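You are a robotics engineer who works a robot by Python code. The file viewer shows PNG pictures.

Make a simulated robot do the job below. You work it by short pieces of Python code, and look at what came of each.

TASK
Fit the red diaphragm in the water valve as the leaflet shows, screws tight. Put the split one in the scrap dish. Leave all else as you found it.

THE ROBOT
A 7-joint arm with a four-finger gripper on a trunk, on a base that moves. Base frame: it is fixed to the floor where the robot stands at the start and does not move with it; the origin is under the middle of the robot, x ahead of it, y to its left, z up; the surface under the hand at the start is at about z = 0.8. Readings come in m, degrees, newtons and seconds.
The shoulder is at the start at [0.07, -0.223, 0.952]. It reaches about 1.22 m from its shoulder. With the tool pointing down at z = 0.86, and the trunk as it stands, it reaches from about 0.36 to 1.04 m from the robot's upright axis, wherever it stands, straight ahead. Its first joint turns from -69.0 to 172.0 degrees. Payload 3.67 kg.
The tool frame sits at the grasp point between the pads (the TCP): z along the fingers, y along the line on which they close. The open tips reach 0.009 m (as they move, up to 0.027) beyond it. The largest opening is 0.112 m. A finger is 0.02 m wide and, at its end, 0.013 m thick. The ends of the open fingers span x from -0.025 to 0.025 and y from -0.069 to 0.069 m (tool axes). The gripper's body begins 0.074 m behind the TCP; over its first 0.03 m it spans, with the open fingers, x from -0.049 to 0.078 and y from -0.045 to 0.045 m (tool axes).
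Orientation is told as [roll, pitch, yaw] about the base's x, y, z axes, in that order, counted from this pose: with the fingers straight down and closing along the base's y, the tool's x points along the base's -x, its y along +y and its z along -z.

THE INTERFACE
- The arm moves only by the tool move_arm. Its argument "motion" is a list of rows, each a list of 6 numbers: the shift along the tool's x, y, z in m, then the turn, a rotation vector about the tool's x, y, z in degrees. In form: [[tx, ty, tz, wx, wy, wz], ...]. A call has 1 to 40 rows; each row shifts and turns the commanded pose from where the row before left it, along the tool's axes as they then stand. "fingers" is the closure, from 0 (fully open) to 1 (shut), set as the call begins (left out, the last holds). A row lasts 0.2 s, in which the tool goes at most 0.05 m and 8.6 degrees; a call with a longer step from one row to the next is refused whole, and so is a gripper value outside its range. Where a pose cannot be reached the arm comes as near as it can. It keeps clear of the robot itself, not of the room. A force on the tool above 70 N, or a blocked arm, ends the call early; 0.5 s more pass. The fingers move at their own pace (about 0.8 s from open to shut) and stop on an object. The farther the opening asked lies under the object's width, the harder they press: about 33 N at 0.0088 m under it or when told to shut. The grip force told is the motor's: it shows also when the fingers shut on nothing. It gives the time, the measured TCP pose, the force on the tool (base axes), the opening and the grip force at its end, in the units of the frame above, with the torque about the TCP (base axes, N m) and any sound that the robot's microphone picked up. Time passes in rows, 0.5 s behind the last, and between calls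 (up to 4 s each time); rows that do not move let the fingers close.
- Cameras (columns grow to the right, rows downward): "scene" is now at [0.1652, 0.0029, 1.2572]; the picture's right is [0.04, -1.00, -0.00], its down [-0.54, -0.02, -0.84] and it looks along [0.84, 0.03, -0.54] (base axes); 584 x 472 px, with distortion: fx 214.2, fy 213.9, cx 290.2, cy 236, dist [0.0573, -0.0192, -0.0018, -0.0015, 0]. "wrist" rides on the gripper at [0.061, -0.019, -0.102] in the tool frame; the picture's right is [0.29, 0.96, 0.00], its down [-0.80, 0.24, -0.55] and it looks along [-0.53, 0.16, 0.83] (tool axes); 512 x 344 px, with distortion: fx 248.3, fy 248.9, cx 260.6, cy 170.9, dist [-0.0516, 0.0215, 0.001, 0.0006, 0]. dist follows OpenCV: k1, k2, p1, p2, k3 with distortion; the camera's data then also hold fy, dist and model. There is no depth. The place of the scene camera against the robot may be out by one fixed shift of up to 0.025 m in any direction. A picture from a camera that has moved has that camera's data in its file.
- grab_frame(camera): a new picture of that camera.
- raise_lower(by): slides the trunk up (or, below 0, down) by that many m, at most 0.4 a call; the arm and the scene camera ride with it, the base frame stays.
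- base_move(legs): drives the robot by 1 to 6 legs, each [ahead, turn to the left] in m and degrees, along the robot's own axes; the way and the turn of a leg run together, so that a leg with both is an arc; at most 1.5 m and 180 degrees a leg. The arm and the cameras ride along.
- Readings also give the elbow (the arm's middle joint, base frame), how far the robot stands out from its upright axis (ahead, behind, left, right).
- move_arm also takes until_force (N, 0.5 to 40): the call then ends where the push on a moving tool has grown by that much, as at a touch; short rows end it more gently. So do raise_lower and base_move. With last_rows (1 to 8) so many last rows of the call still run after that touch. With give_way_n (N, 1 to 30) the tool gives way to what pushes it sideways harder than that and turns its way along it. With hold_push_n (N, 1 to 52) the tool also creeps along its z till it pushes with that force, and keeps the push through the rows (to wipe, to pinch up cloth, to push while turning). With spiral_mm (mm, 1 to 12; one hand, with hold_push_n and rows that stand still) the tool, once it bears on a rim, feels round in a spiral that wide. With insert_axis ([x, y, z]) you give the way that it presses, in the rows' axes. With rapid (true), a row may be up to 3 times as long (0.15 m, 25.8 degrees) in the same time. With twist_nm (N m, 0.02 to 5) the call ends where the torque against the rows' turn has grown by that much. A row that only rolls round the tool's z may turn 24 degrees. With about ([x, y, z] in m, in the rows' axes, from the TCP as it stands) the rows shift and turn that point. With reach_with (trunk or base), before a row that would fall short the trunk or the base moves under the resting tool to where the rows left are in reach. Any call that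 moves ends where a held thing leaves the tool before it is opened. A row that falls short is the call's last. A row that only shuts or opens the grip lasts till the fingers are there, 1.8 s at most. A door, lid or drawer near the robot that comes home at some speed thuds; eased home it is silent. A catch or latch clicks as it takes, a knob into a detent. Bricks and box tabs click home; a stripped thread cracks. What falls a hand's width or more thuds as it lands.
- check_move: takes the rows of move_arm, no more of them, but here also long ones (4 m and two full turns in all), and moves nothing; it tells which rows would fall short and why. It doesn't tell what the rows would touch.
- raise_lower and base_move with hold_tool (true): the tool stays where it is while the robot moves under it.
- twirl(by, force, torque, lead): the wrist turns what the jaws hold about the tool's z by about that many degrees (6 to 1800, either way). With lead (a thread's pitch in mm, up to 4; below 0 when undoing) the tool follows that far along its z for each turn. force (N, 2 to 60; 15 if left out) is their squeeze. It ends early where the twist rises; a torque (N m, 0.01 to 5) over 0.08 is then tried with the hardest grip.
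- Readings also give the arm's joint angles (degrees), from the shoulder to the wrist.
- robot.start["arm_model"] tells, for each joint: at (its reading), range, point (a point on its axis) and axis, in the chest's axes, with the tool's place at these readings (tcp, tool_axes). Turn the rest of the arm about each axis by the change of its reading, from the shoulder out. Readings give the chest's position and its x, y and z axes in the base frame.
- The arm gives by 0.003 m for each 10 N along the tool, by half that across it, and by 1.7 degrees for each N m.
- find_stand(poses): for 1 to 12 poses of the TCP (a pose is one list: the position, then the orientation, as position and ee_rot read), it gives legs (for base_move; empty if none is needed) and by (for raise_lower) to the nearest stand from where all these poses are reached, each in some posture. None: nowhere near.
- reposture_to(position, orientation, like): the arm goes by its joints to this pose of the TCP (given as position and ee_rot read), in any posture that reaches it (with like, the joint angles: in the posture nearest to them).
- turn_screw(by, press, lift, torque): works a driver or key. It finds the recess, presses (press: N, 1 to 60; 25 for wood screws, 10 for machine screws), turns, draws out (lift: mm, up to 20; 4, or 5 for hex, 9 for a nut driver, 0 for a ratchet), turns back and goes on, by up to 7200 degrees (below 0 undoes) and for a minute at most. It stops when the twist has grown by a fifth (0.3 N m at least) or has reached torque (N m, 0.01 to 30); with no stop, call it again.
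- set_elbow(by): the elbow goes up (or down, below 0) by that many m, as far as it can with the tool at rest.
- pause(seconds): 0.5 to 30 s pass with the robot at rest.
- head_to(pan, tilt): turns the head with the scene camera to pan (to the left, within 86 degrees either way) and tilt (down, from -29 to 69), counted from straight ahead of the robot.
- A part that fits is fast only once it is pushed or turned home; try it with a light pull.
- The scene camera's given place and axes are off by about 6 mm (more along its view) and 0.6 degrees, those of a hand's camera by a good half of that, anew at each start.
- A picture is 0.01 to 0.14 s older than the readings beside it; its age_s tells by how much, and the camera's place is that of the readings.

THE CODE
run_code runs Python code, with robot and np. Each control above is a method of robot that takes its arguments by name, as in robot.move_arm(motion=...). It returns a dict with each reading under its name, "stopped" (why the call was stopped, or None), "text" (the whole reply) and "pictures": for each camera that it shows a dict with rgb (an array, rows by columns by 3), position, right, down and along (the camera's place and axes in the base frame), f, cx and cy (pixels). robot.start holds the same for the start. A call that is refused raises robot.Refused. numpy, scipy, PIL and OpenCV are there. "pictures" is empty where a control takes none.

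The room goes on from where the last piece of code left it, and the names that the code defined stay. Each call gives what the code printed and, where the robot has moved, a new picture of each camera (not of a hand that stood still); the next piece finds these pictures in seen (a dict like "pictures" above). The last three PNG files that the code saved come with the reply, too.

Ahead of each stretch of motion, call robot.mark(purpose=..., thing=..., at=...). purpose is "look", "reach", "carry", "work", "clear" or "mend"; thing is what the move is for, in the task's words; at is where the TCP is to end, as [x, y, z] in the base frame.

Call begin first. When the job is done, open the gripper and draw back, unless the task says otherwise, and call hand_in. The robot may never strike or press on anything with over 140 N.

Request:
begin()

```text
The code runs in /workdir/runs/start0.
t: 0.0
position: [0.6351, 0.0184, 1.0672]
ee_rot: [0.1, 0.0, 0.0]
ft_force: [-0.1, -0.4, 0.0]
torque: [0.01, 0.01, 0.0]
opening: 0.112
gripper_force: 0.1
joint angles: [165.3, -1.2, 26.6, 99.8, -6.0, -66.6, 28.5]
elbow: [0.2355, -0.1955, 1.4465]
trunk travel left (down, up): [-0.4, 0.44]
robot x, y, heading: [-0.0006, -0.0012, -0.3]
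stands out: [0.699, 0.28, 0.3, 0.3]
chest position: [-0.001, -0.0015, 0.9519]
chest axes: [[1.0, 0.0, -0.0001], [0.0, 1.0, 0.0002], [0.0001, -0.0002, 1.0]]
head pan, tilt: [2.2, 32.9]
at 0 s; pictures: scene, wrist
```

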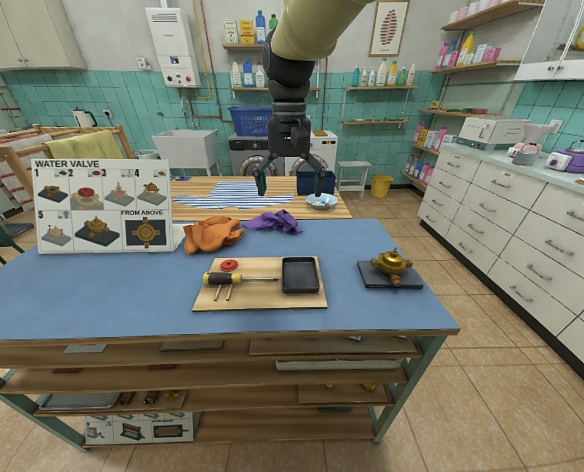

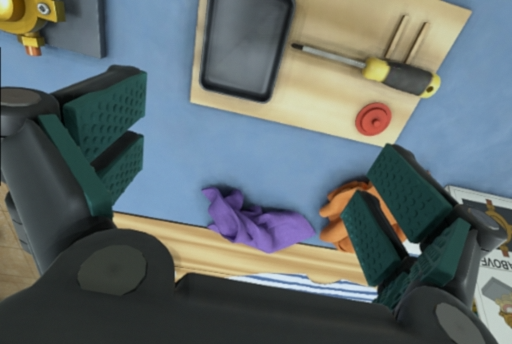

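```python
import numpy as np, cv2
from PIL import Image
s=robot.start
print({k:v for k,v in s.items() if k not in('pictures','text')})
for k,p in s['pictures'].items():
    print(k,{a:b for a,b in p.items() if a!='rgb'})
def crop(p,box,sc,name):
    im=Image.fromarray(p['rgb']).crop(box)
    im=im.resize((int(im.width*sc),int(im.height*sc)),Image.BICUBIC); im.save(name)
crop(s['pictures']['scene'],(20,150,190,265),7,'a.png')
crop(s['pictures']['scene'],(180,230,440,320),5,'b.png')
```

```text
{'stopped': None, 't': 0.0, 'position': [0.6351, 0.0184, 1.0672], 'ee_rot': [0.1, 0.0, 0.0], 'ft_force': [-0.1, -0.4, 0.0], 'torque': [0.01, 0.01, 0.0], 'opening': 0.112, 'gripper_force': 0.1, 'joint angles': [165.3, -1.2, 26.6, 99.8, -6.0, -66.6, 28.5], 'elbow': [0.2355, -0.1955, 1.4465], 'trunk travel left (down, up)': [-0.4, 0.44], 'robot x, y, heading': [-0.0006, -0.0012, -0.3], 'stands out': [0.699, 0.28, 0.3, 0.3], 'chest position': [-0.001, -0.0015, 0.9519], 'chest axes': [[1.0, 0.0, -0.0001], [0.0, 1.0, 0.0002], [0.0001, -0.0002, 1.0]], 'head pan, tilt': [2.2, 32.9], 'arm_model': {'at': [165.26, -1.17, 26.63, 99.82, -6.03, -66.55, 28.48], 'range': [[-66.0, 170.0], [-23.0, 147.0], [-147.0, 147.0], [2.0, 144.0], [-164.0, 164.0], [-115.0, 115.0], [-172.0, 172.0]], 'point': [[0.0699, -0.136, 0.0001], [0.0699, -0.2213, 0.0001], [0.1095, -0.2181, 0.151], [0.2336, -0.1942, 0.4943], [0.3719, -0.1234, 0.4666], [0.6351, 0.0196, 0.3368], [0.6351, 0.0195, 0.2818]], 'axis': [[0.0, -1.0, 0.0002], [0.9671, 0.0, -0.2542], [0.2542, 0.0206, 0.9669], [-0.4381, 0.8938, 0.0961], [0.8063, 0.438, -0.3976], [0.4774, -0.8787, 0.0003], [0.0004, -0.0001, -1.0]], 'slides': [False, False, False, False, False, False, False], 'tcp': [0.6352, 0.0195, 0.1153], 'tool_axes': [[-1.0, -0.0006, -0.0004], [-0.0006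, 1.0, -0.0001], [0.0004, -0.0001, -1.0]]}}
scene {'position': array([0.1652, 0.0029, 1.2572]), 'right': array([ 3.780e-02, -9.993e-01, -2.000e-04]), 'down': array([-0.5427, -0.0204, -0.8397]), 'along': array([ 0.839 ,  0.0318, -0.5431]), 'f': 214.2, 'cx': 290.2, 'cy': 236.0, 'fy': 213.9, 'dist': array([ 0.0573, -0.0192, -0.0018, -0.0015,  0.    ]), 'model': 'radial', 'age_s': 0.029}
wrist {'position': array([ 0.5754, -0.0012,  1.1702]), 'right': array([-0.2885,  0.9575,  0.0019]), 'down': array([0.797 , 0.2391, 0.5547]), 'along': array([ 0.5306,  0.1615, -0.8321]), 'f': 248.3, 'cx': 260.6, 'cy': 170.9, 'fy': 248.9, 'dist': array([-0.0516,  0.0215,  0.001 ,  0.0006,  0.    ]), 'model': 'radial', 'age_s': 0.047}
at 0 s; pictures: a.png, b.png
```

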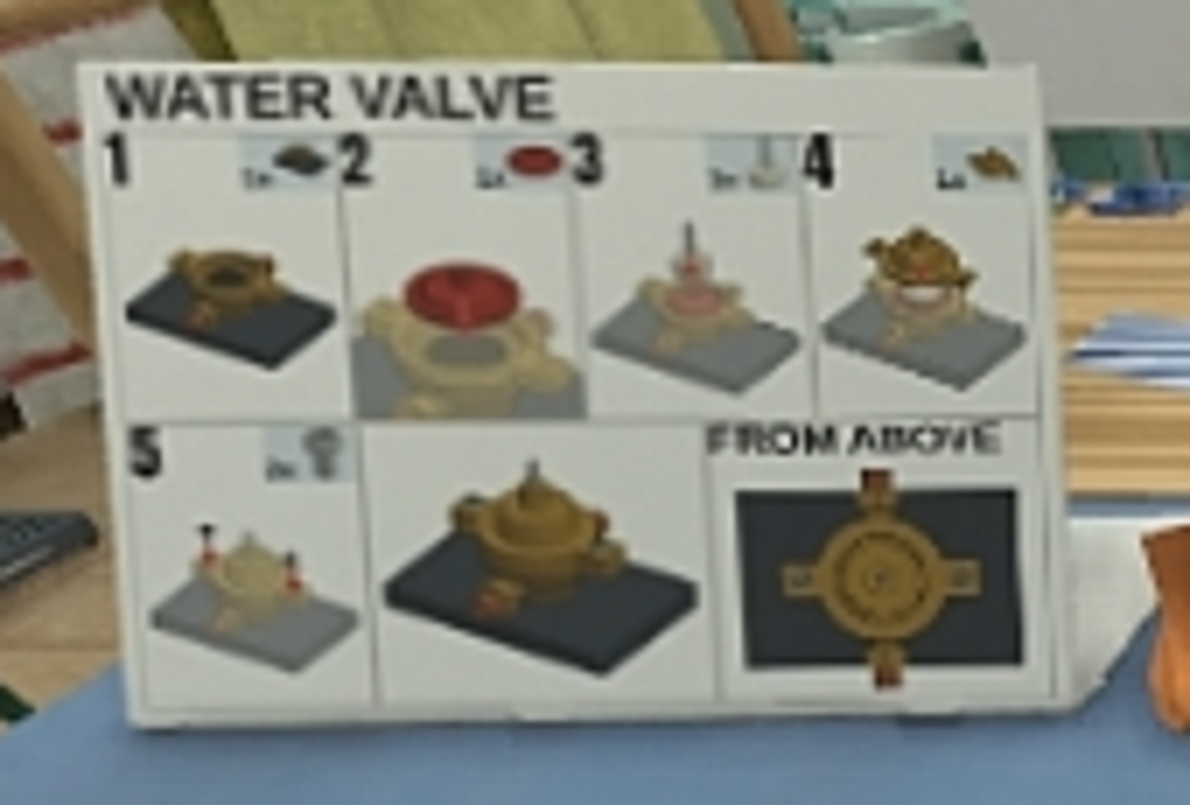

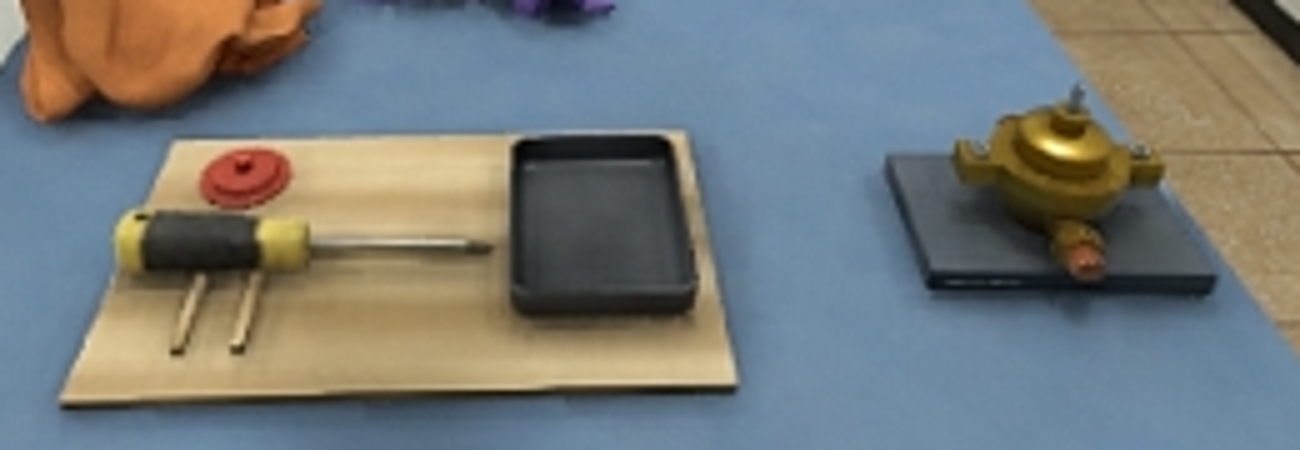

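```python
crop(s['pictures']['wrist'],(170,0,512,170),4,'a.png')
crop(s['pictures']['scene'],(0,0,584,472),2.5,'b.png')
crop(s['pictures']['scene'],(350,235,430,300),14,'c.png')
```

```text
at 0 s; pictures: a.png, b.png, c.png
```

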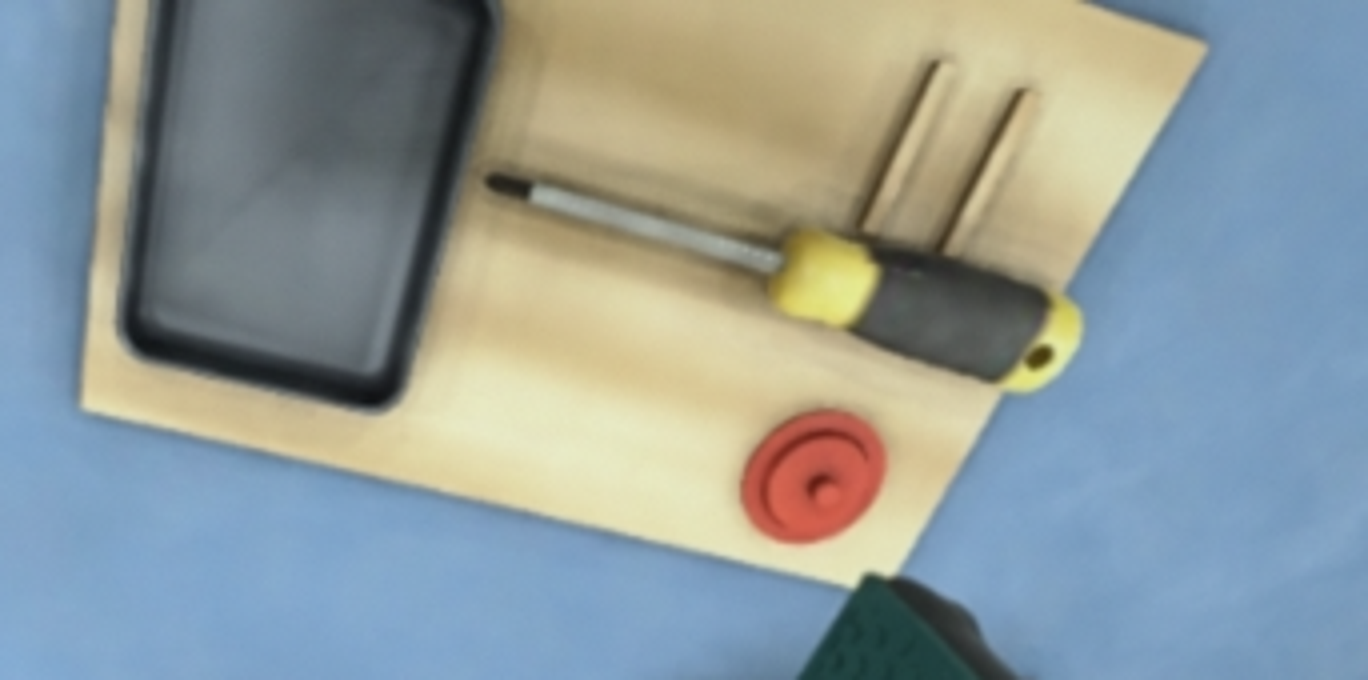

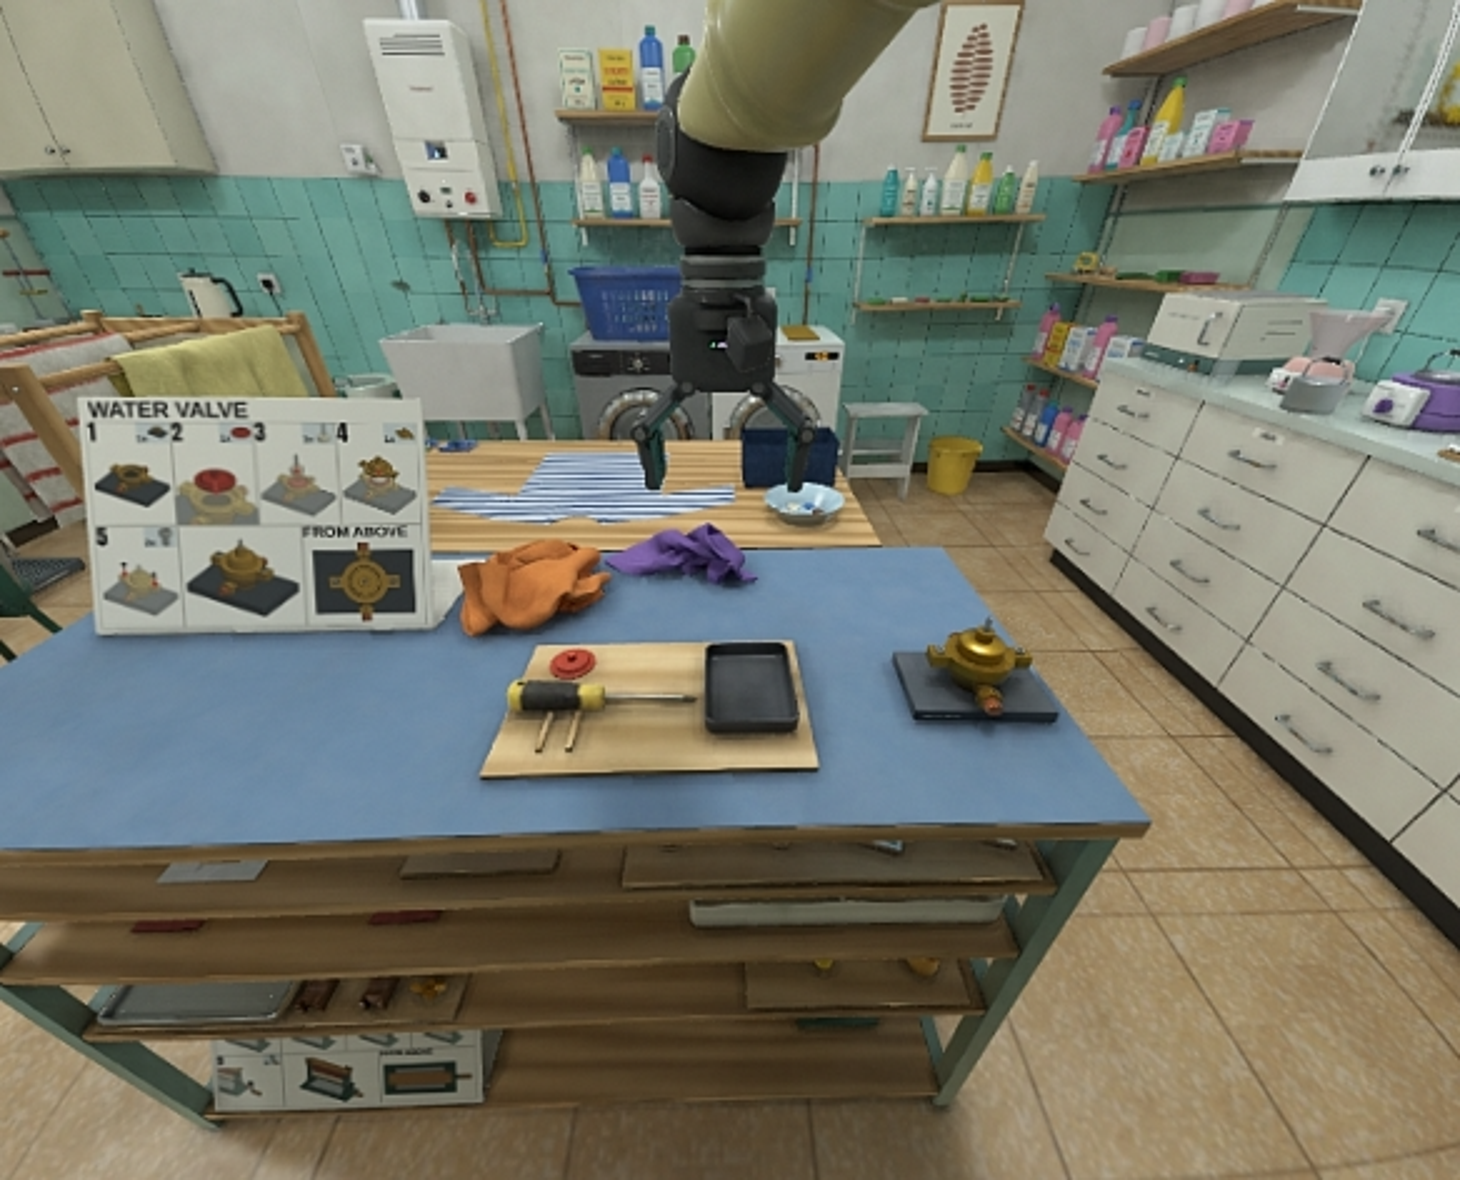

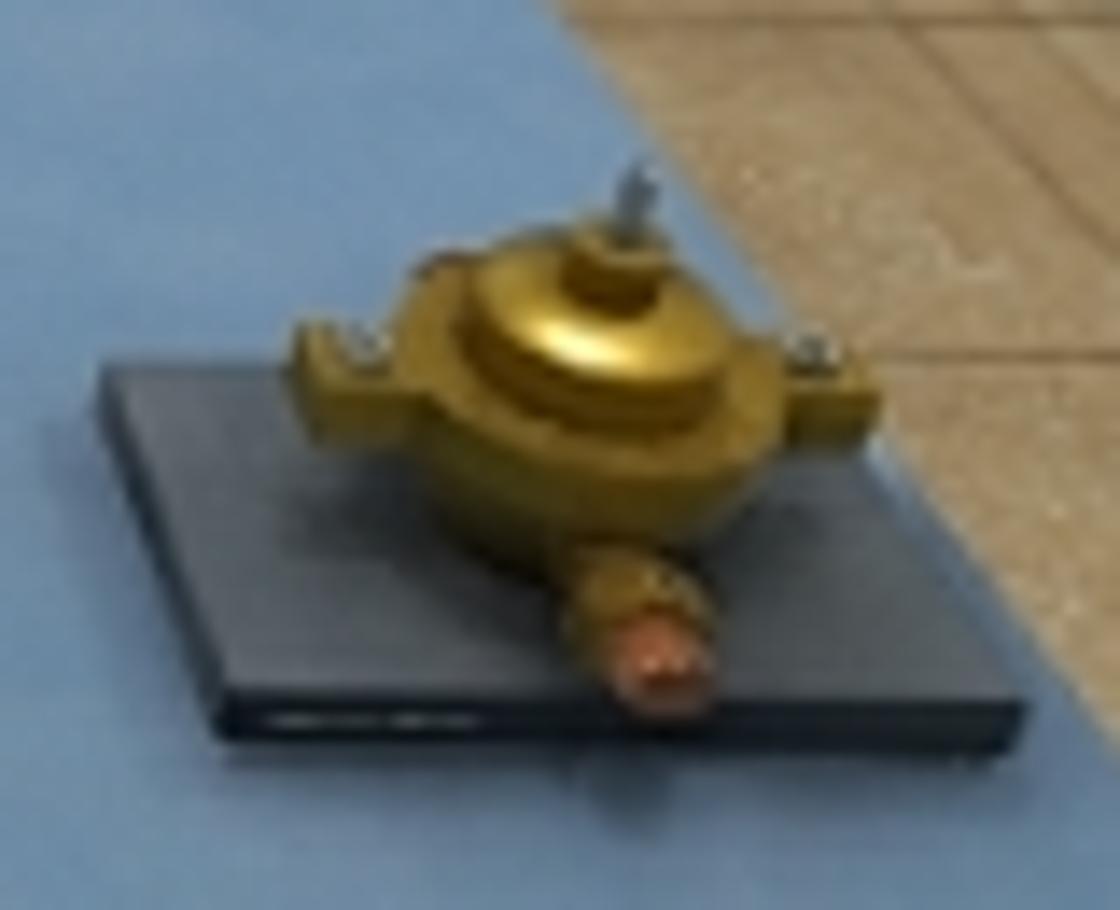

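```python
from scipy.spatial.transform import Rotation as Rot
from scipy.optimize import least_squares
def K(p): return np.array([[p['f'],0,p['cx']],[0,p['fy'],p['cy']],[0,0,1.]])
def Rc(p): return np.array([p['right'],p['down'],p['along']]).T
def ray(p,uv):
    u=cv2.undistortPointsIter(np.array([[uv]],float),K(p),np.array(p['dist'],float),None,None,(3,100,1e-9))[0,0]
    d=Rc(p)@np.array([u[0],u[1],1]); return d/np.linalg.norm(d)
def onz(p,uv,z):
    d=ray(p,uv);o=np.array(p['position']);return o+d*(z-o[2])/d[2]
def proj(p,X):
    X=np.atleast_2d(np.array(X,float));c=(X-p['position'])@Rc(p)
    return cv2.projectPoints(c,np.zeros(3),np.zeros(3),K(p),np.array(p['dist'],float))[0].reshape(-1,2)
def tri(obs):
    A=np.zeros((3,3));b=np.zeros(3)
    for p,uv in obs:
        d=ray(p,uv);M=np.eye(3)-np.outer(d,d);A+=M;b+=M@p['position']
    X=np.linalg.solve(A,b)
    return X.round(4),[np.round(proj(p,X)[0]-uv,1) for p,uv in obs]
def uncrop(x,y,box,sc): return (box[0]+(x+.5)/sc-.5, box[1]+(y+.5)/sc-.5)
S0=s['pictures']['scene'];W0=s['pictures']['wrist']
sb=lambda x,y:uncrop(x,y,(180,230),5); wb=lambda x,y:uncrop(x,y,(170,0),4)
for n,a,b in [('tip',(495,247),(487,180)),('knob',(244,160),(826,494)),('board far L',(175,141),(880,590)),('board far R',(688,131),(80,408)),('board near L',(62,402),(1208,45)),('strip1 end',(238,346),(942,62)),('strip2 end',(178,348),(1028,92)),('butt',(115,243),(1075,355)),('ferrule',(310,243),(778,262)),('hole',(143,215),(1040,357))]:
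    print(n,tri([(S0,sb(*a)),(W0,wb(*b))]))
for n,a in [('plate NL',(930,276)),('plate NR',(1216,277)),('plate FL',(888,155)),('pin',(1078,88)),('scrL',(981,148)),('scrR',(1140,150))]:
    print(n,[onz(S0,sb(*a),z).round(3) for z in (0.81,0.85,0.88)])
crop(W0,(0,0,130,80),8,'a.png')
crop(S0,(190,250,290,315),12,'b.png')
```

```text
tip (array([0.6011, 0.0494, 0.8307]), [array([0.9, 0.1]), array([1.8, 0.7])])
knob (array([0.6617, 0.2049, 0.8364]), [array([1.3, 0.7]), array([2.6, 1.6])])
board far L (array([0.6966, 0.2601, 0.82  ]), [array([1.6, 1.1]), array([3.2, 2.1])])
board far R (array([ 0.7088, -0.0631,  0.832 ]), [array([0.1, 0. ]), array([0.2, 0. ])])
board near L (array([0.5012, 0.2508, 0.8173]), [array([1.3, 0.7]), array([2.9, 1.2])])
strip1 end (array([0.5304, 0.1719, 0.8256]), [array([1.6, 0.7]), array([3.4, 1.5])])
strip2 end (array([0.5291, 0.2022, 0.8245]), [array([1.5, 0.7]), array([3.2, 1.4])])
butt (array([0.5913, 0.2578, 0.8359]), [array([0.6, 0.4]), array([1.3, 0.8])])
ferrule (array([0.5959, 0.1495, 0.8338]), [array([1.6, 0.6]), array([3.3, 1.6])])
hole (array([0.5949, 0.2382, 0.8518]), [array([1.5, 0.9]), array([3.3, 1.8])])
plate NL [array([ 0.61 , -0.194,  0.81 ]), array([ 0.57 , -0.176,  0.85 ]), array([ 0.54 , -0.163,  0.88 ])]
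plate NR [array([ 0.616, -0.352,  0.81 ]), array([ 0.576, -0.32 ,  0.85 ]), array([ 0.546, -0.296,  0.88 ])]
plate FL [array([ 0.717, -0.194,  0.81 ]), array([ 0.667, -0.177,  0.85 ]), array([ 0.63 , -0.163,  0.88 ])]
pin [array([ 0.797, -0.343,  0.81 ]), array([ 0.74 , -0.312,  0.85 ]), array([ 0.698, -0.289,  0.88 ])]
scrL [array([ 0.726, -0.256,  0.81 ]), array([ 0.676, -0.233,  0.85 ]), array([ 0.639, -0.216,  0.88 ])]
scrR [array([ 0.729, -0.357,  0.81 ]), array([ 0.678, -0.325,  0.85 ]), array([ 0.64 , -0.301,  0.88 ])]
at 0 s; pictures: a.png, b.png
```

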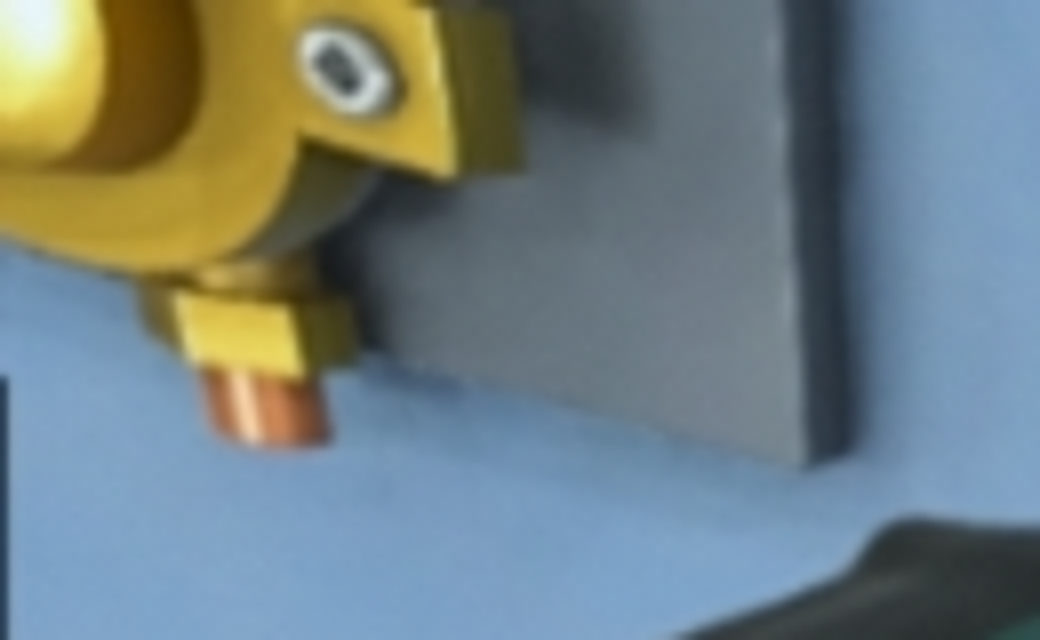

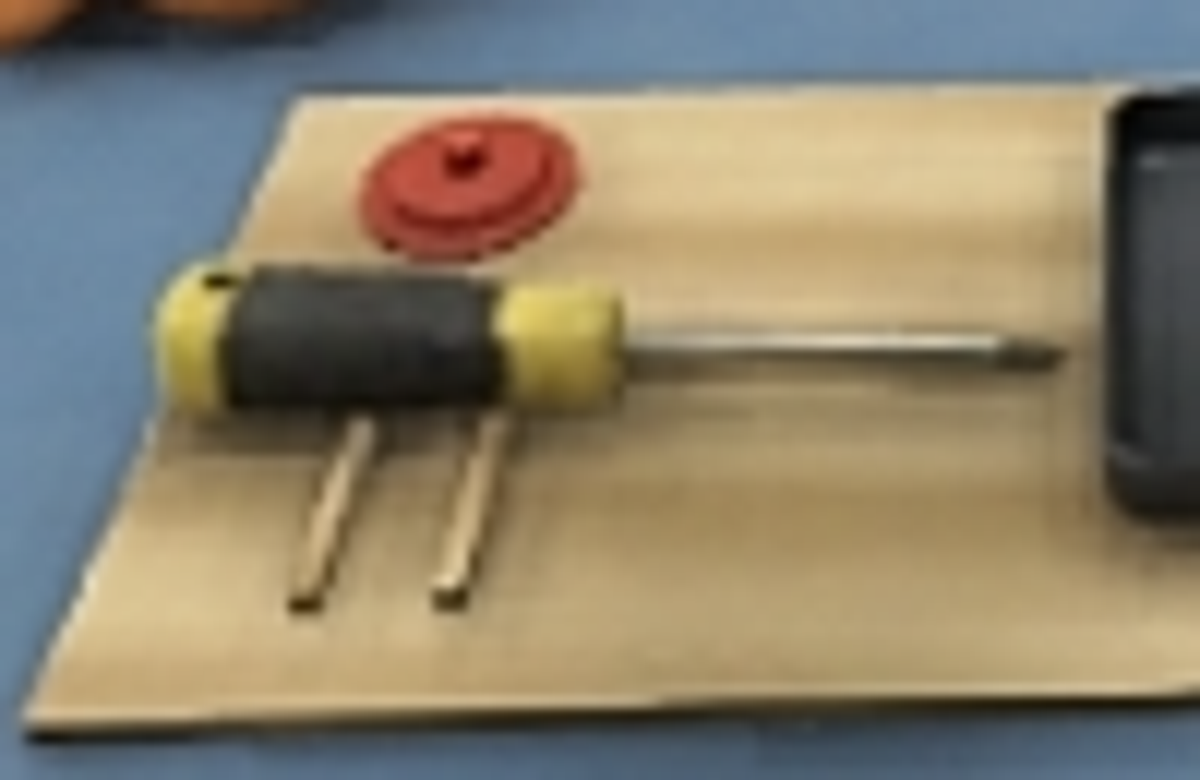

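```python
def avg(cam,n=6):
    ps=[]
    for i in range(n):
        r=robot.grab_frame(camera=cam); ps.append(r['pictures'][cam])
    p=dict(ps[-1]); p['rgb']=np.mean([q['rgb'].astype(float) for q in ps],0).round().astype(np.uint8); return p
S0a=avg('scene',8);W0a=avg('wrist',4)
crop(S0a,(30,160,175,255),9,'a.png')
crop(W0a,(0,40,512,344),2.6,'b.png')
sf=lambda x,y:uncrop(x,y,(0,0),2.5)
for n,a in [('front right',(1149,822)),('far right',(944,548)),('front mid',(600,836)),('front left',(10,850))]:
    print(n,[onz(S0,sf(*a),z).round(3) for z in (0.80,0.815)])
wc=lambda x,y:uncrop(x,y,(0,0),8); sc_=lambda x,y:uncrop(x,y,(350,235),14)
print('scrL',tri([(S0,sc_(365,345)),(W0,wc(343,68))]))
print('plateFL',tri([(S0,sc_(105,368)),(W0,wc(806,465))]))
R0=np.diag([-1.,1,-1])
def rpy2R(r): return Rot.from_euler('xyz',r,degrees=True).as_matrix()@R0
def R2rpy(R): return Rot.from_matrix(R@R0.T).as_euler('xyz',degrees=True)
def Rxz(x,z):
    z=np.array(z,float);z/=np.linalg.norm(z);x=np.array(x,float);x=x-z*(x@z);x/=np.linalg.norm(x);return np.array([x,np.cross(z,x),z]).T
Rr=Rxz([0,0,1],[0,1,0]);Rf=Rxz([0,0,1],[1,0,0])
print(R2rpy(Rr),R2rpy(Rf))
print(robot.find_stand(poses=[[0.5,-0.40,0.83,*R2rpy(Rr)],[0.5,-0.47,0.83,*R2rpy(Rr)]])['text'])
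print(robot.find_stand(poses=[[0.39,-0.25,0.83,*R2rpy(Rf)],[0.32,-0.25,0.83,*R2rpy(Rf)]])['text'])
```

```text
front right [array([ 0.491, -0.377,  0.8  ]), array([ 0.48 , -0.364,  0.815])]
far right [array([ 1.025, -0.352,  0.8  ]), array([ 0.997, -0.34 ,  0.815])]
front mid [array([0.454, 0.129, 0.8  ]), array([0.445, 0.125, 0.815])]
front left [array([0.427, 0.639, 0.8  ]), array([0.419, 0.618, 0.815])]
scrL (array([ 0.6364, -0.2125,  0.8804]), [array([-0.7,  0.4]), array([-2.7, -0.4])])
plateFL (array([ 0.6821, -0.1808,  0.8367]), [array([-0.2,  0.1]), array([-0.7, -0.1])])
solution.py:74: UserWarning: Gimbal lock detected. Setting third angle to zero since it is not possible to uniquely determine all angles.
[90. 90.  0.] [180.  90.   0.]
legs: []
by: 0.0
legs: []
by: 0.3
at 0 s; pictures: scene, wrist, a.png, b.png
```

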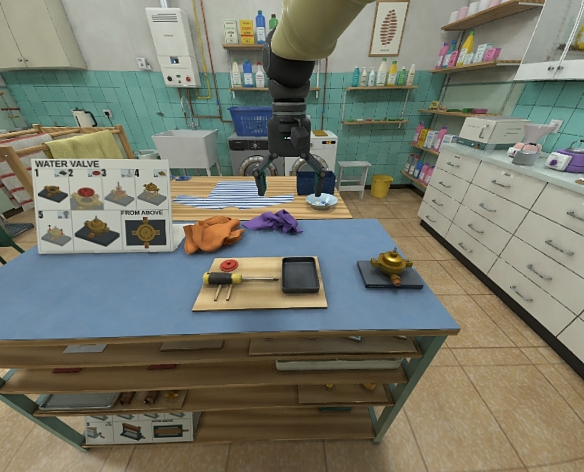

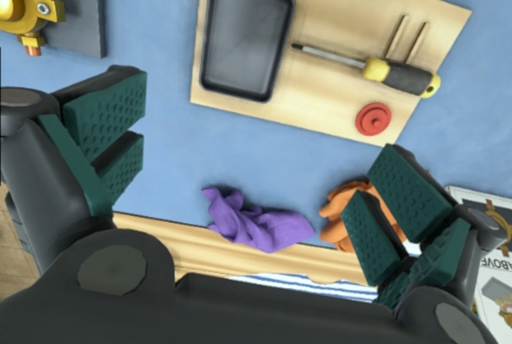

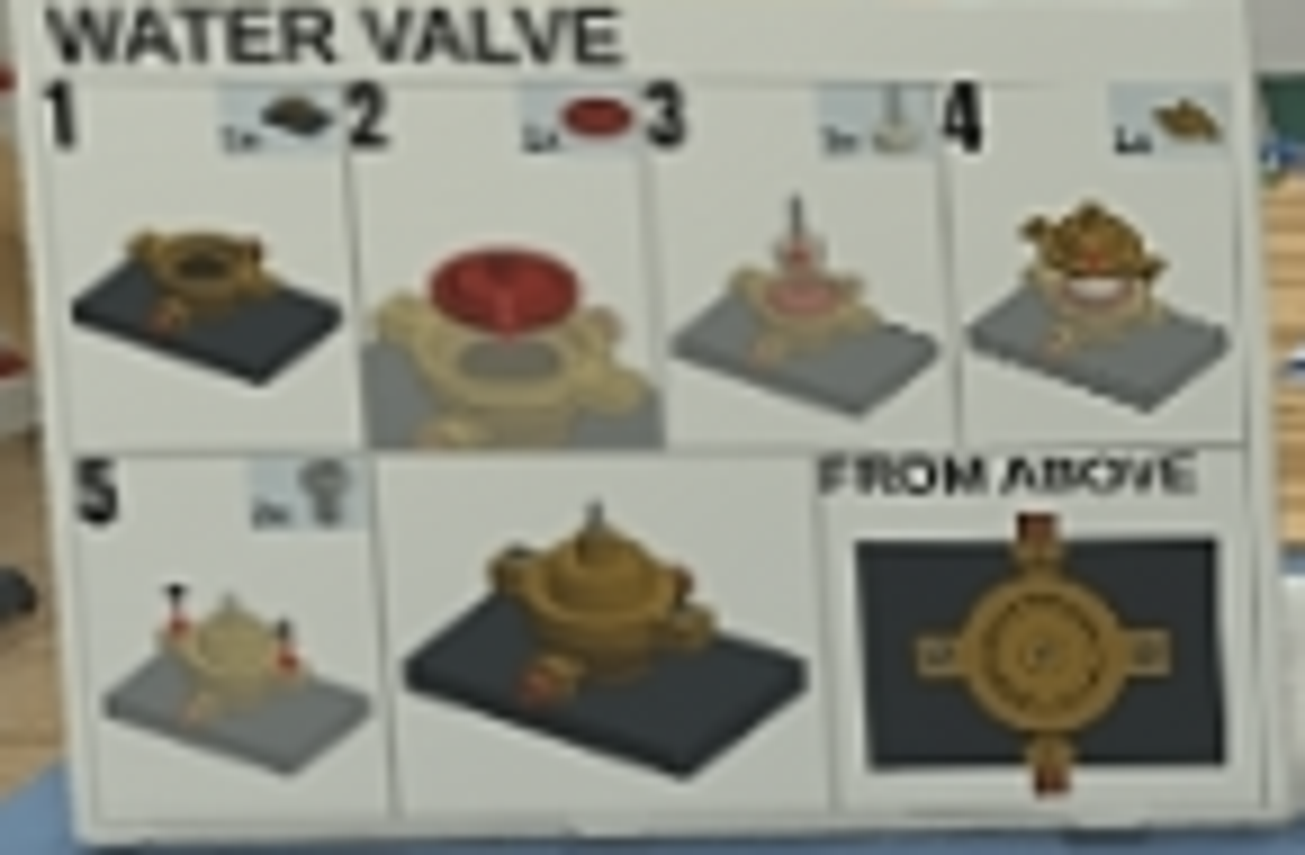

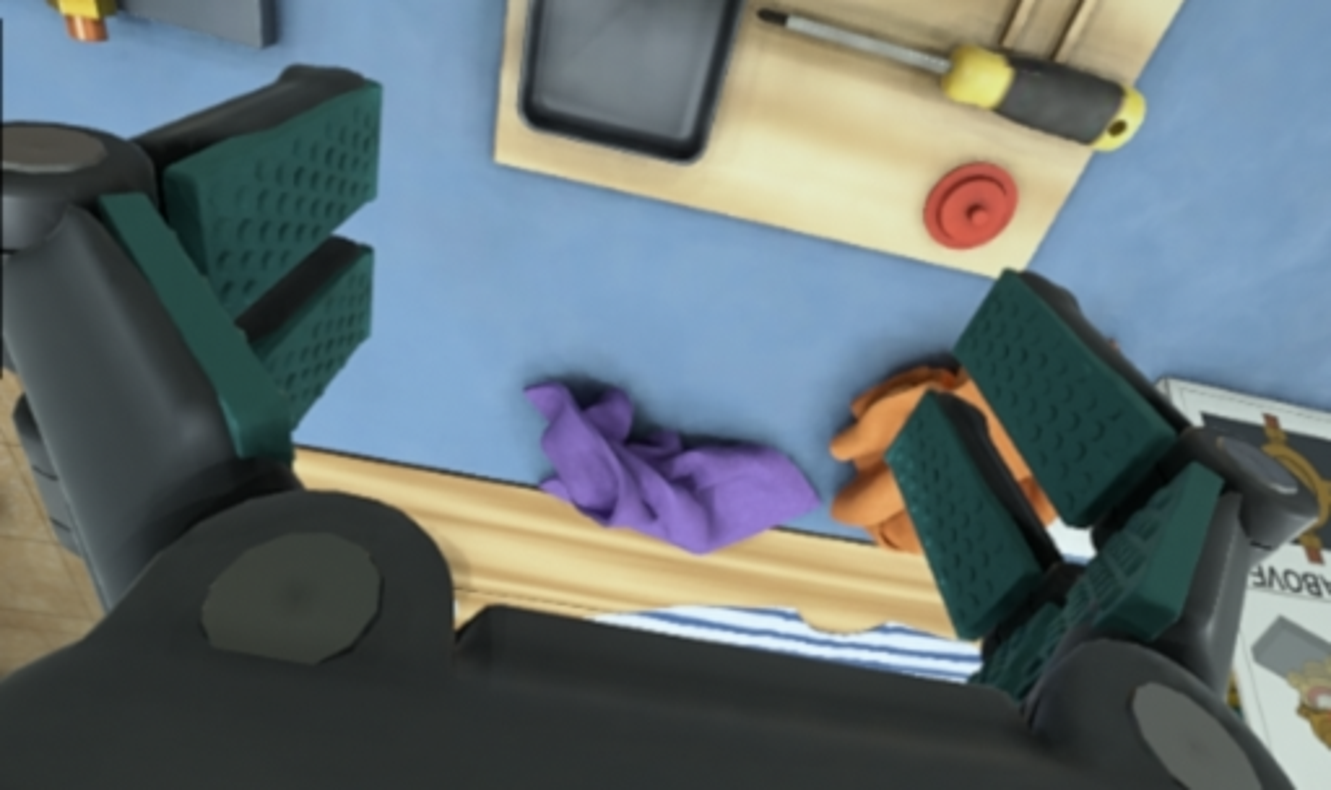

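```python
import warnings; warnings.filterwarnings('ignore')
from scipy.spatial.transform import Slerp
from scipy.interpolate import PchipInterpolator
last=dict(s); LOG=[]; PIC={'S0':S0a,'W0':W0a}
def cur(): return np.array(last['position'],float), rpy2R(last['ee_rot'])
def Ryaw(a): return rpy2R([0,0,a])
def path(wps,start=None,step=0.04,ang=8.0,ease=True):
    p0,Rs=start if start is not None else cur()
    P=[np.array(p0,float)]+[np.array(w[0],float) for w in wps]; Rl=[Rs]
    for w in wps: Rl.append(Rl[-1] if (len(w)<2 or w[1] is None) else w[1])
    u=[0.]
    for i in range(1,len(P)):
        a=np.degrees(Rot.from_matrix(Rl[i-1].T@Rl[i]).magnitude())
        u.append(u[-1]+max(np.linalg.norm(P[i]-P[i-1])/step,a/ang,1e-3))
    f=PchipInterpolator(u,np.array(P)); sl=Slerp(u,Rot.from_matrix(np.array(Rl)))
    n=max(1,int(np.ceil(u[-1]+(1 if ease and u[-1]>1.5 else 0))))
    while True:
        w=np.ones(n)
        if ease and n>=3: w[0]=w[-1]=0.5
        t=np.clip(np.cumsum(w)/w.sum()*u[-1],0,u[-1])
        rows=[];pp,Rp=P[0],Rl[0]
        for ti in t:
            p=f(ti);R=sl(ti).as_matrix()
            rows.append([*(Rp.T@(p-pp)),*Rot.from_matrix(Rp.T@R).as_rotvec(degrees=True)]);pp,Rp=p,R
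        r=np.array(rows)
        if np.linalg.norm(r[:,:3],axis=1).max()<=0.0495 and np.linalg.norm(r[:,3:],axis=1).max()<=8.55: return r.round(6).tolist()
        n+=1
def show(r,full=False):
    global last
    if 'position' in r: last=r
    LOG.append({k:v for k,v in r.items() if k!='pictures'})
    if full: print(r['text'])
    else:
        std={'t','position','ee_rot','ft_force','torque','opening','gripper_force','joint angles','elbow','trunk travel left (down, up)','robot x, y, heading','stands out','chest position','chest axes','head pan, tilt','pictures','text'}
        print({k:r.get(k) for k in ('t','position','ee_rot','ft_force','torque','opening','gripper_force','joint angles','elbow')},{k:v for k,v in r.items() if k not in std})
    return r
def go(wps,step=0.04,ang=8.0,hold=0,full=False,ease=True,**kw):
    rows=path(wps,step=step,ang=ang,ease=ease)+[[0]*6]*hold
    return show(robot.move_arm(motion=rows,**kw),full)
def snap(name,cam='wrist',n=3):
    p=avg(cam,n); p['tcp'],p['Rt']=cur(); p['opening']=last['opening']; p['cam']=cam; PIC[name]=p; return p
for k,c in (('S0','scene'),('W0','wrist')): PIC[k]['tcp'],PIC[k]['Rt']=cur(); PIC[k]['cam']=c
wps=[([0.596,0.205,0.93],Ryaw(90)),([0.596,0.205,0.855],None),([0.58,0.17,0.96],Ryaw(80)),([0.54,-0.1,0.98],Ryaw(0)),([0.525,-0.34,0.9],Ryaw(-90)),([0.525,-0.34,0.85],None),([0.525,-0.45,0.92],Rxz([0,1,1],[0,1,-1])),([0.525,-0.47,0.835],Rr),([0.525,-0.39,0.835],Rr),([0.525,-0.39,0.95],Rr),([0.64,-0.3,1.08],Ryaw(-90))]
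def longrows(wps,start=None):
    p,R=start or cur();rows=[]
    for w in wps:
        Rn=R if w[1] is None else w[1]
        rows.append([*(R.T@(np.array(w[0])-p)),*Rot.from_matrix(R.T@Rn).as_rotvec(degrees=True)]);p,R=np.array(w[0]),Rn
    return np.array(rows).round(6).tolist()
r=robot.check_move(motion=longrows(wps));print(r['text'])
```

```text
every row is in reach
at 0 s; pictures: scene, wrist
```

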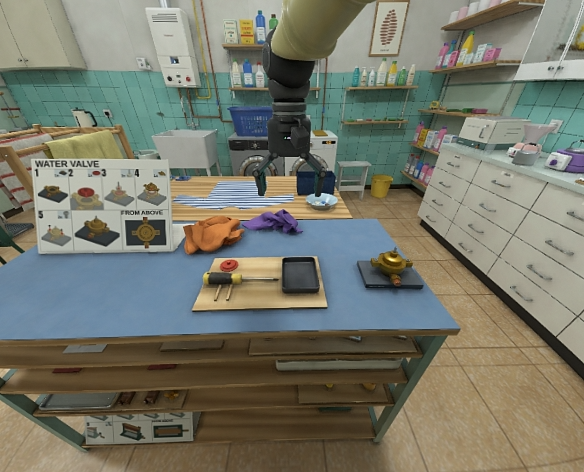

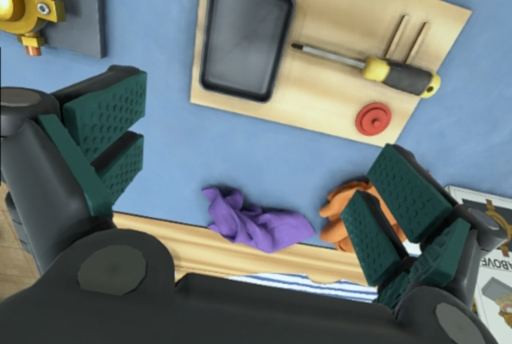

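```python
robot.mark(purpose='reach',thing='screwdriver',at=[0.594,0.205,0.853])
go([([0.594,0.205,0.94],Ryaw(92))],fingers=0.52,full=True)
W1=snap('W1');S1=snap('S1','scene')
crop(W1,(0,0,512,344),2.8,'a.png')
```

```text
t: 3.1
position: [0.5934, 0.2035, 0.9378]
ee_rot: [0.0, 0.4, 92.1]
ft_force: [-0.5, 0.1, 0.1]
torque: [-0.04, -0.04, -0.01]
opening: 0.0545
gripper_force: 0.0
joint angles: [145.8, -2.5, 52.2, 98.6, -29.2, -60.9, -29.2]
elbow: [0.3827, -0.1699, 1.3662]
joints allow a turn about the tool's z of: [80.0, -170.0]
trunk travel left (down, up): [-0.4, 0.44]
robot x, y, heading: [-0.0006, -0.0012, -0.3]
stands out: [0.657, 0.28, 0.3, 0.3]
chest position: [-0.0009, -0.0014, 0.9517]
chest axes: [[1.0, -0.0001, -0.0003], [0.0001, 1.0, 0.0], [0.0003, 0.0, 1.0]]
head pan, tilt: [2.2, 32.9]
at 3 s; pictures: scene, wrist, a.png
```

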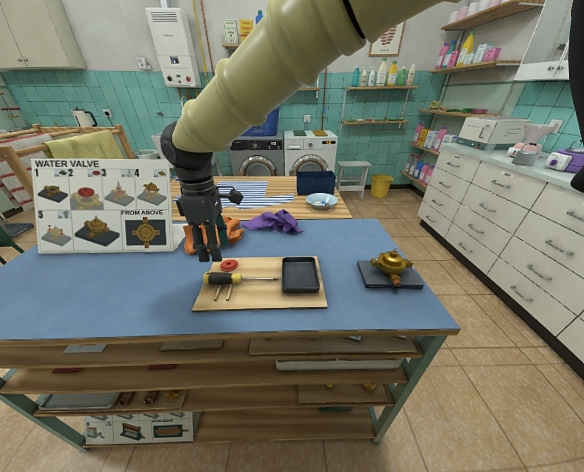

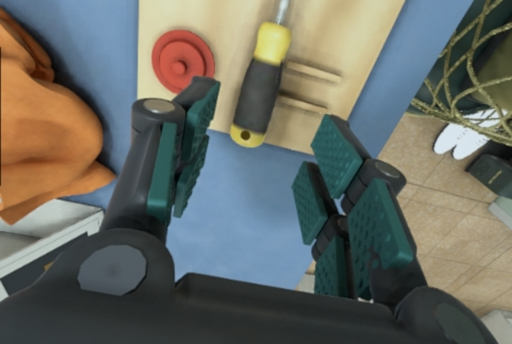

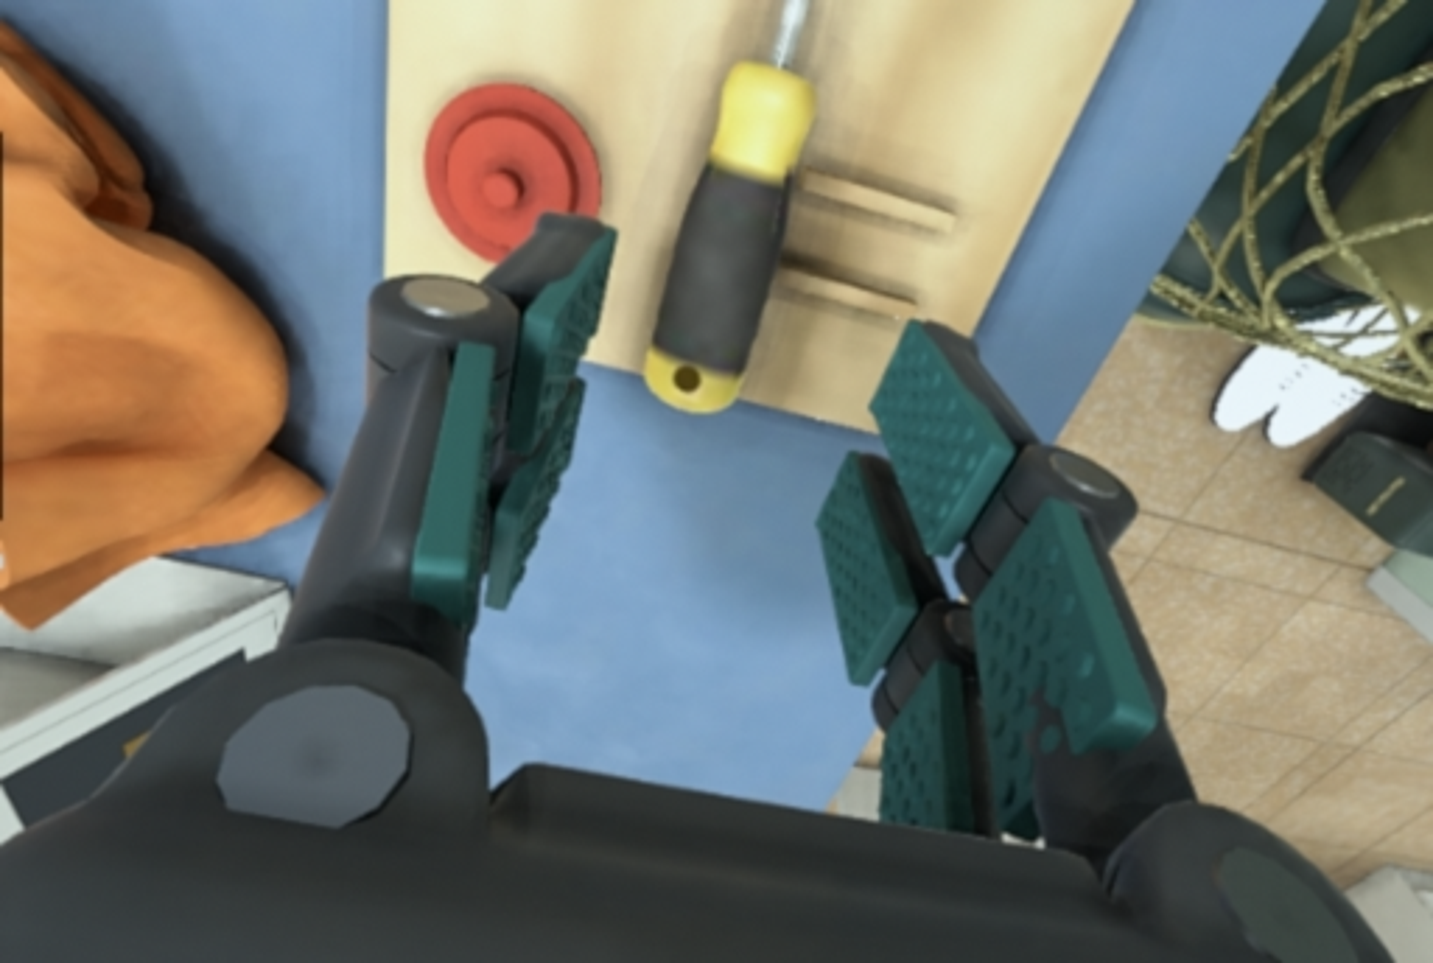

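```python
w1=lambda x,y:uncrop(x,y,(0,0),2.8)
for n,a,b in [('knob',(826,494),(500,188)),('hole',(1040,357),(686,378)),('strip1 end',(942,62),(953,219)),('strip2 end',(1028,92),(914,308)),('ferrule',(778,262),(782,70))]:
    print(n,tri([(W0,wb(*a)),(W1,w1(*b))]))
def tcam(p):
    q=dict(p);Rt=p['Rt'];q['position']=Rt.T@(p['position']-p['tcp'])
    for k in('right','down','along'): q[k]=Rt.T@p[k]
    return q
def onplane(p,uv,ax,v):
    d=ray(p,uv);o=np.array(p['position']);return o+d*(v-o[ax])/d[ax]
T1=tcam(W1);T0=tcam(PIC['W0']);print(T1['position'],T0['position'],T1['along'],T0['along'])
w0=lambda x,y:uncrop(x,y,(0,40),2.6)
for uv in [(1008,270),(953,353),(930,392),(885,457)]: print('open +',onplane(T0,w0(*uv),1,0.056).round(4))
for uv in [(381,86),(378,198),(372,250),(371,335)]: print('open -',onplane(T0,w0(*uv),1,-0.056).round(4))
for uv,x in zip([(912,321),(870,405),(851,453),(816,524)],(.025,.005,-.005,-.025)): print('half +',onplane(T1,w1(*uv),1,0.0272).round(4),onplane(T1,w1(*uv),0,x).round(4))
for uv,x in zip([(616,231),(598,330),(585,380)],(.025,.005,-.005)): print('half -',onplane(T1,w1(*uv),0,x).round(4))
crop(W1,(130,0,370,170),6,'a.png')
```

```text
knob (array([0.6628, 0.2003, 0.8359]), [array([-0.6,  1.2]), array([2.5, 0.8])])
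hole (array([0.597 , 0.2378, 0.8423]), [array([-2.1,  1.2]), array([2. , 2.3])])
strip1 end (array([0.5309, 0.1709, 0.8143]), [array([-2.1,  1.4]), array([1.5, 2.3])])
strip2 end (array([0.5296, 0.2013, 0.8145]), [array([-2.3,  1.2]), array([1.3, 2.2])])
ferrule (array([0.5978, 0.1492, 0.8214]), [array([-1. ,  1.1]), array([1.7, 1.6])])
[ 0.06002062 -0.02094083 -0.10198347] [ 0.0597     -0.0194202  -0.10303405] [-0.52966431  0.16061253  0.83282257] [-0.5306      0.16004747  0.8323806 ]
open + [0.0246 0.056  0.0043]
open + [0.0044 0.056  0.0048]
open + [-0.0056  0.056   0.0042]
open + [-0.026  0.056  0.005]
open - [ 0.0269 -0.056  -0.003 ]
open - [ 0.0081 -0.056  -0.0017]
open - [-0.001  -0.056  -0.0033]
open - [-0.02   -0.056  -0.0021]
half + [0.0234 0.0272 0.0272] [0.025  0.0251 0.0217]
half + [0.0032 0.0272 0.0291] [0.005  0.0257 0.025 ]
half + [-0.0081  0.0272  0.0274] [-0.005   0.025   0.0215]
half + [-0.0294  0.0272  0.0287] [-0.025   0.0248  0.0223]
half - [ 0.025  -0.0311  0.0224]
half - [ 0.005  -0.0309  0.0249]
half - [-0.005  -0.0312  0.0227]
at 3 s; pictures: a.png
```

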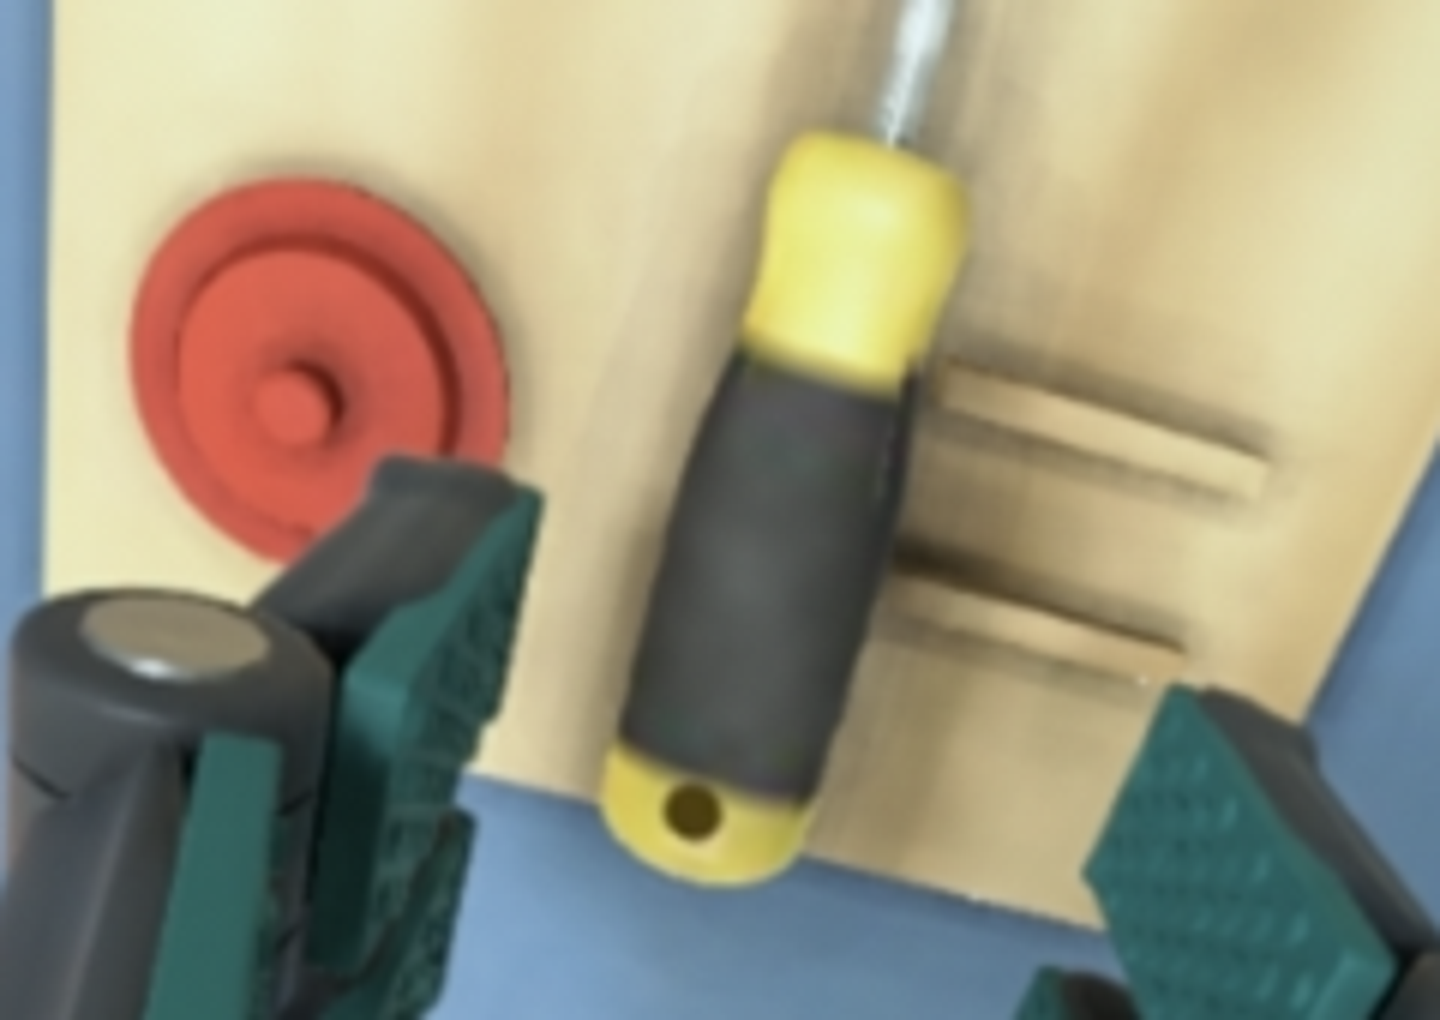

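```python
r=robot.grab_frame(camera='wrist');print(r['text']);print([k for k in r]); print({k:v for k,v in r['pictures']['wrist'].items() if k!='rgb'})
print(W1['position'],W1['tcp'],PIC['W0']['position'],s['pictures']['wrist']['position'])
crop(W1,(280,100,360,260),9,'a.png')
crop(W1,(160,60,240,220),9,'b.png')
```

```text
taken
['stopped', 'text', 'taken', 'pictures']
{'position': array([0.6165, 0.145 , 1.0402]), 'right': array([-0.9465, -0.3226,  0.0038]), 'down': array([-0.2679,  0.7924,  0.5479]), 'along': array([-0.1797,  0.5176, -0.8365]), 'f': 248.3, 'cx': 260.6, 'cy': 170.9, 'fy': 248.9, 'dist': array([-0.0516,  0.0215,  0.001 ,  0.0006,  0.    ]), 'model': 'radial', 'age_s': 0.041}
[0.6165 0.145  1.0402] [0.5934 0.2035 0.9378] [ 0.5754 -0.0012  1.1702] [ 0.5754 -0.0012  1.1702]
at 3 s; pictures: a.png, b.png
```

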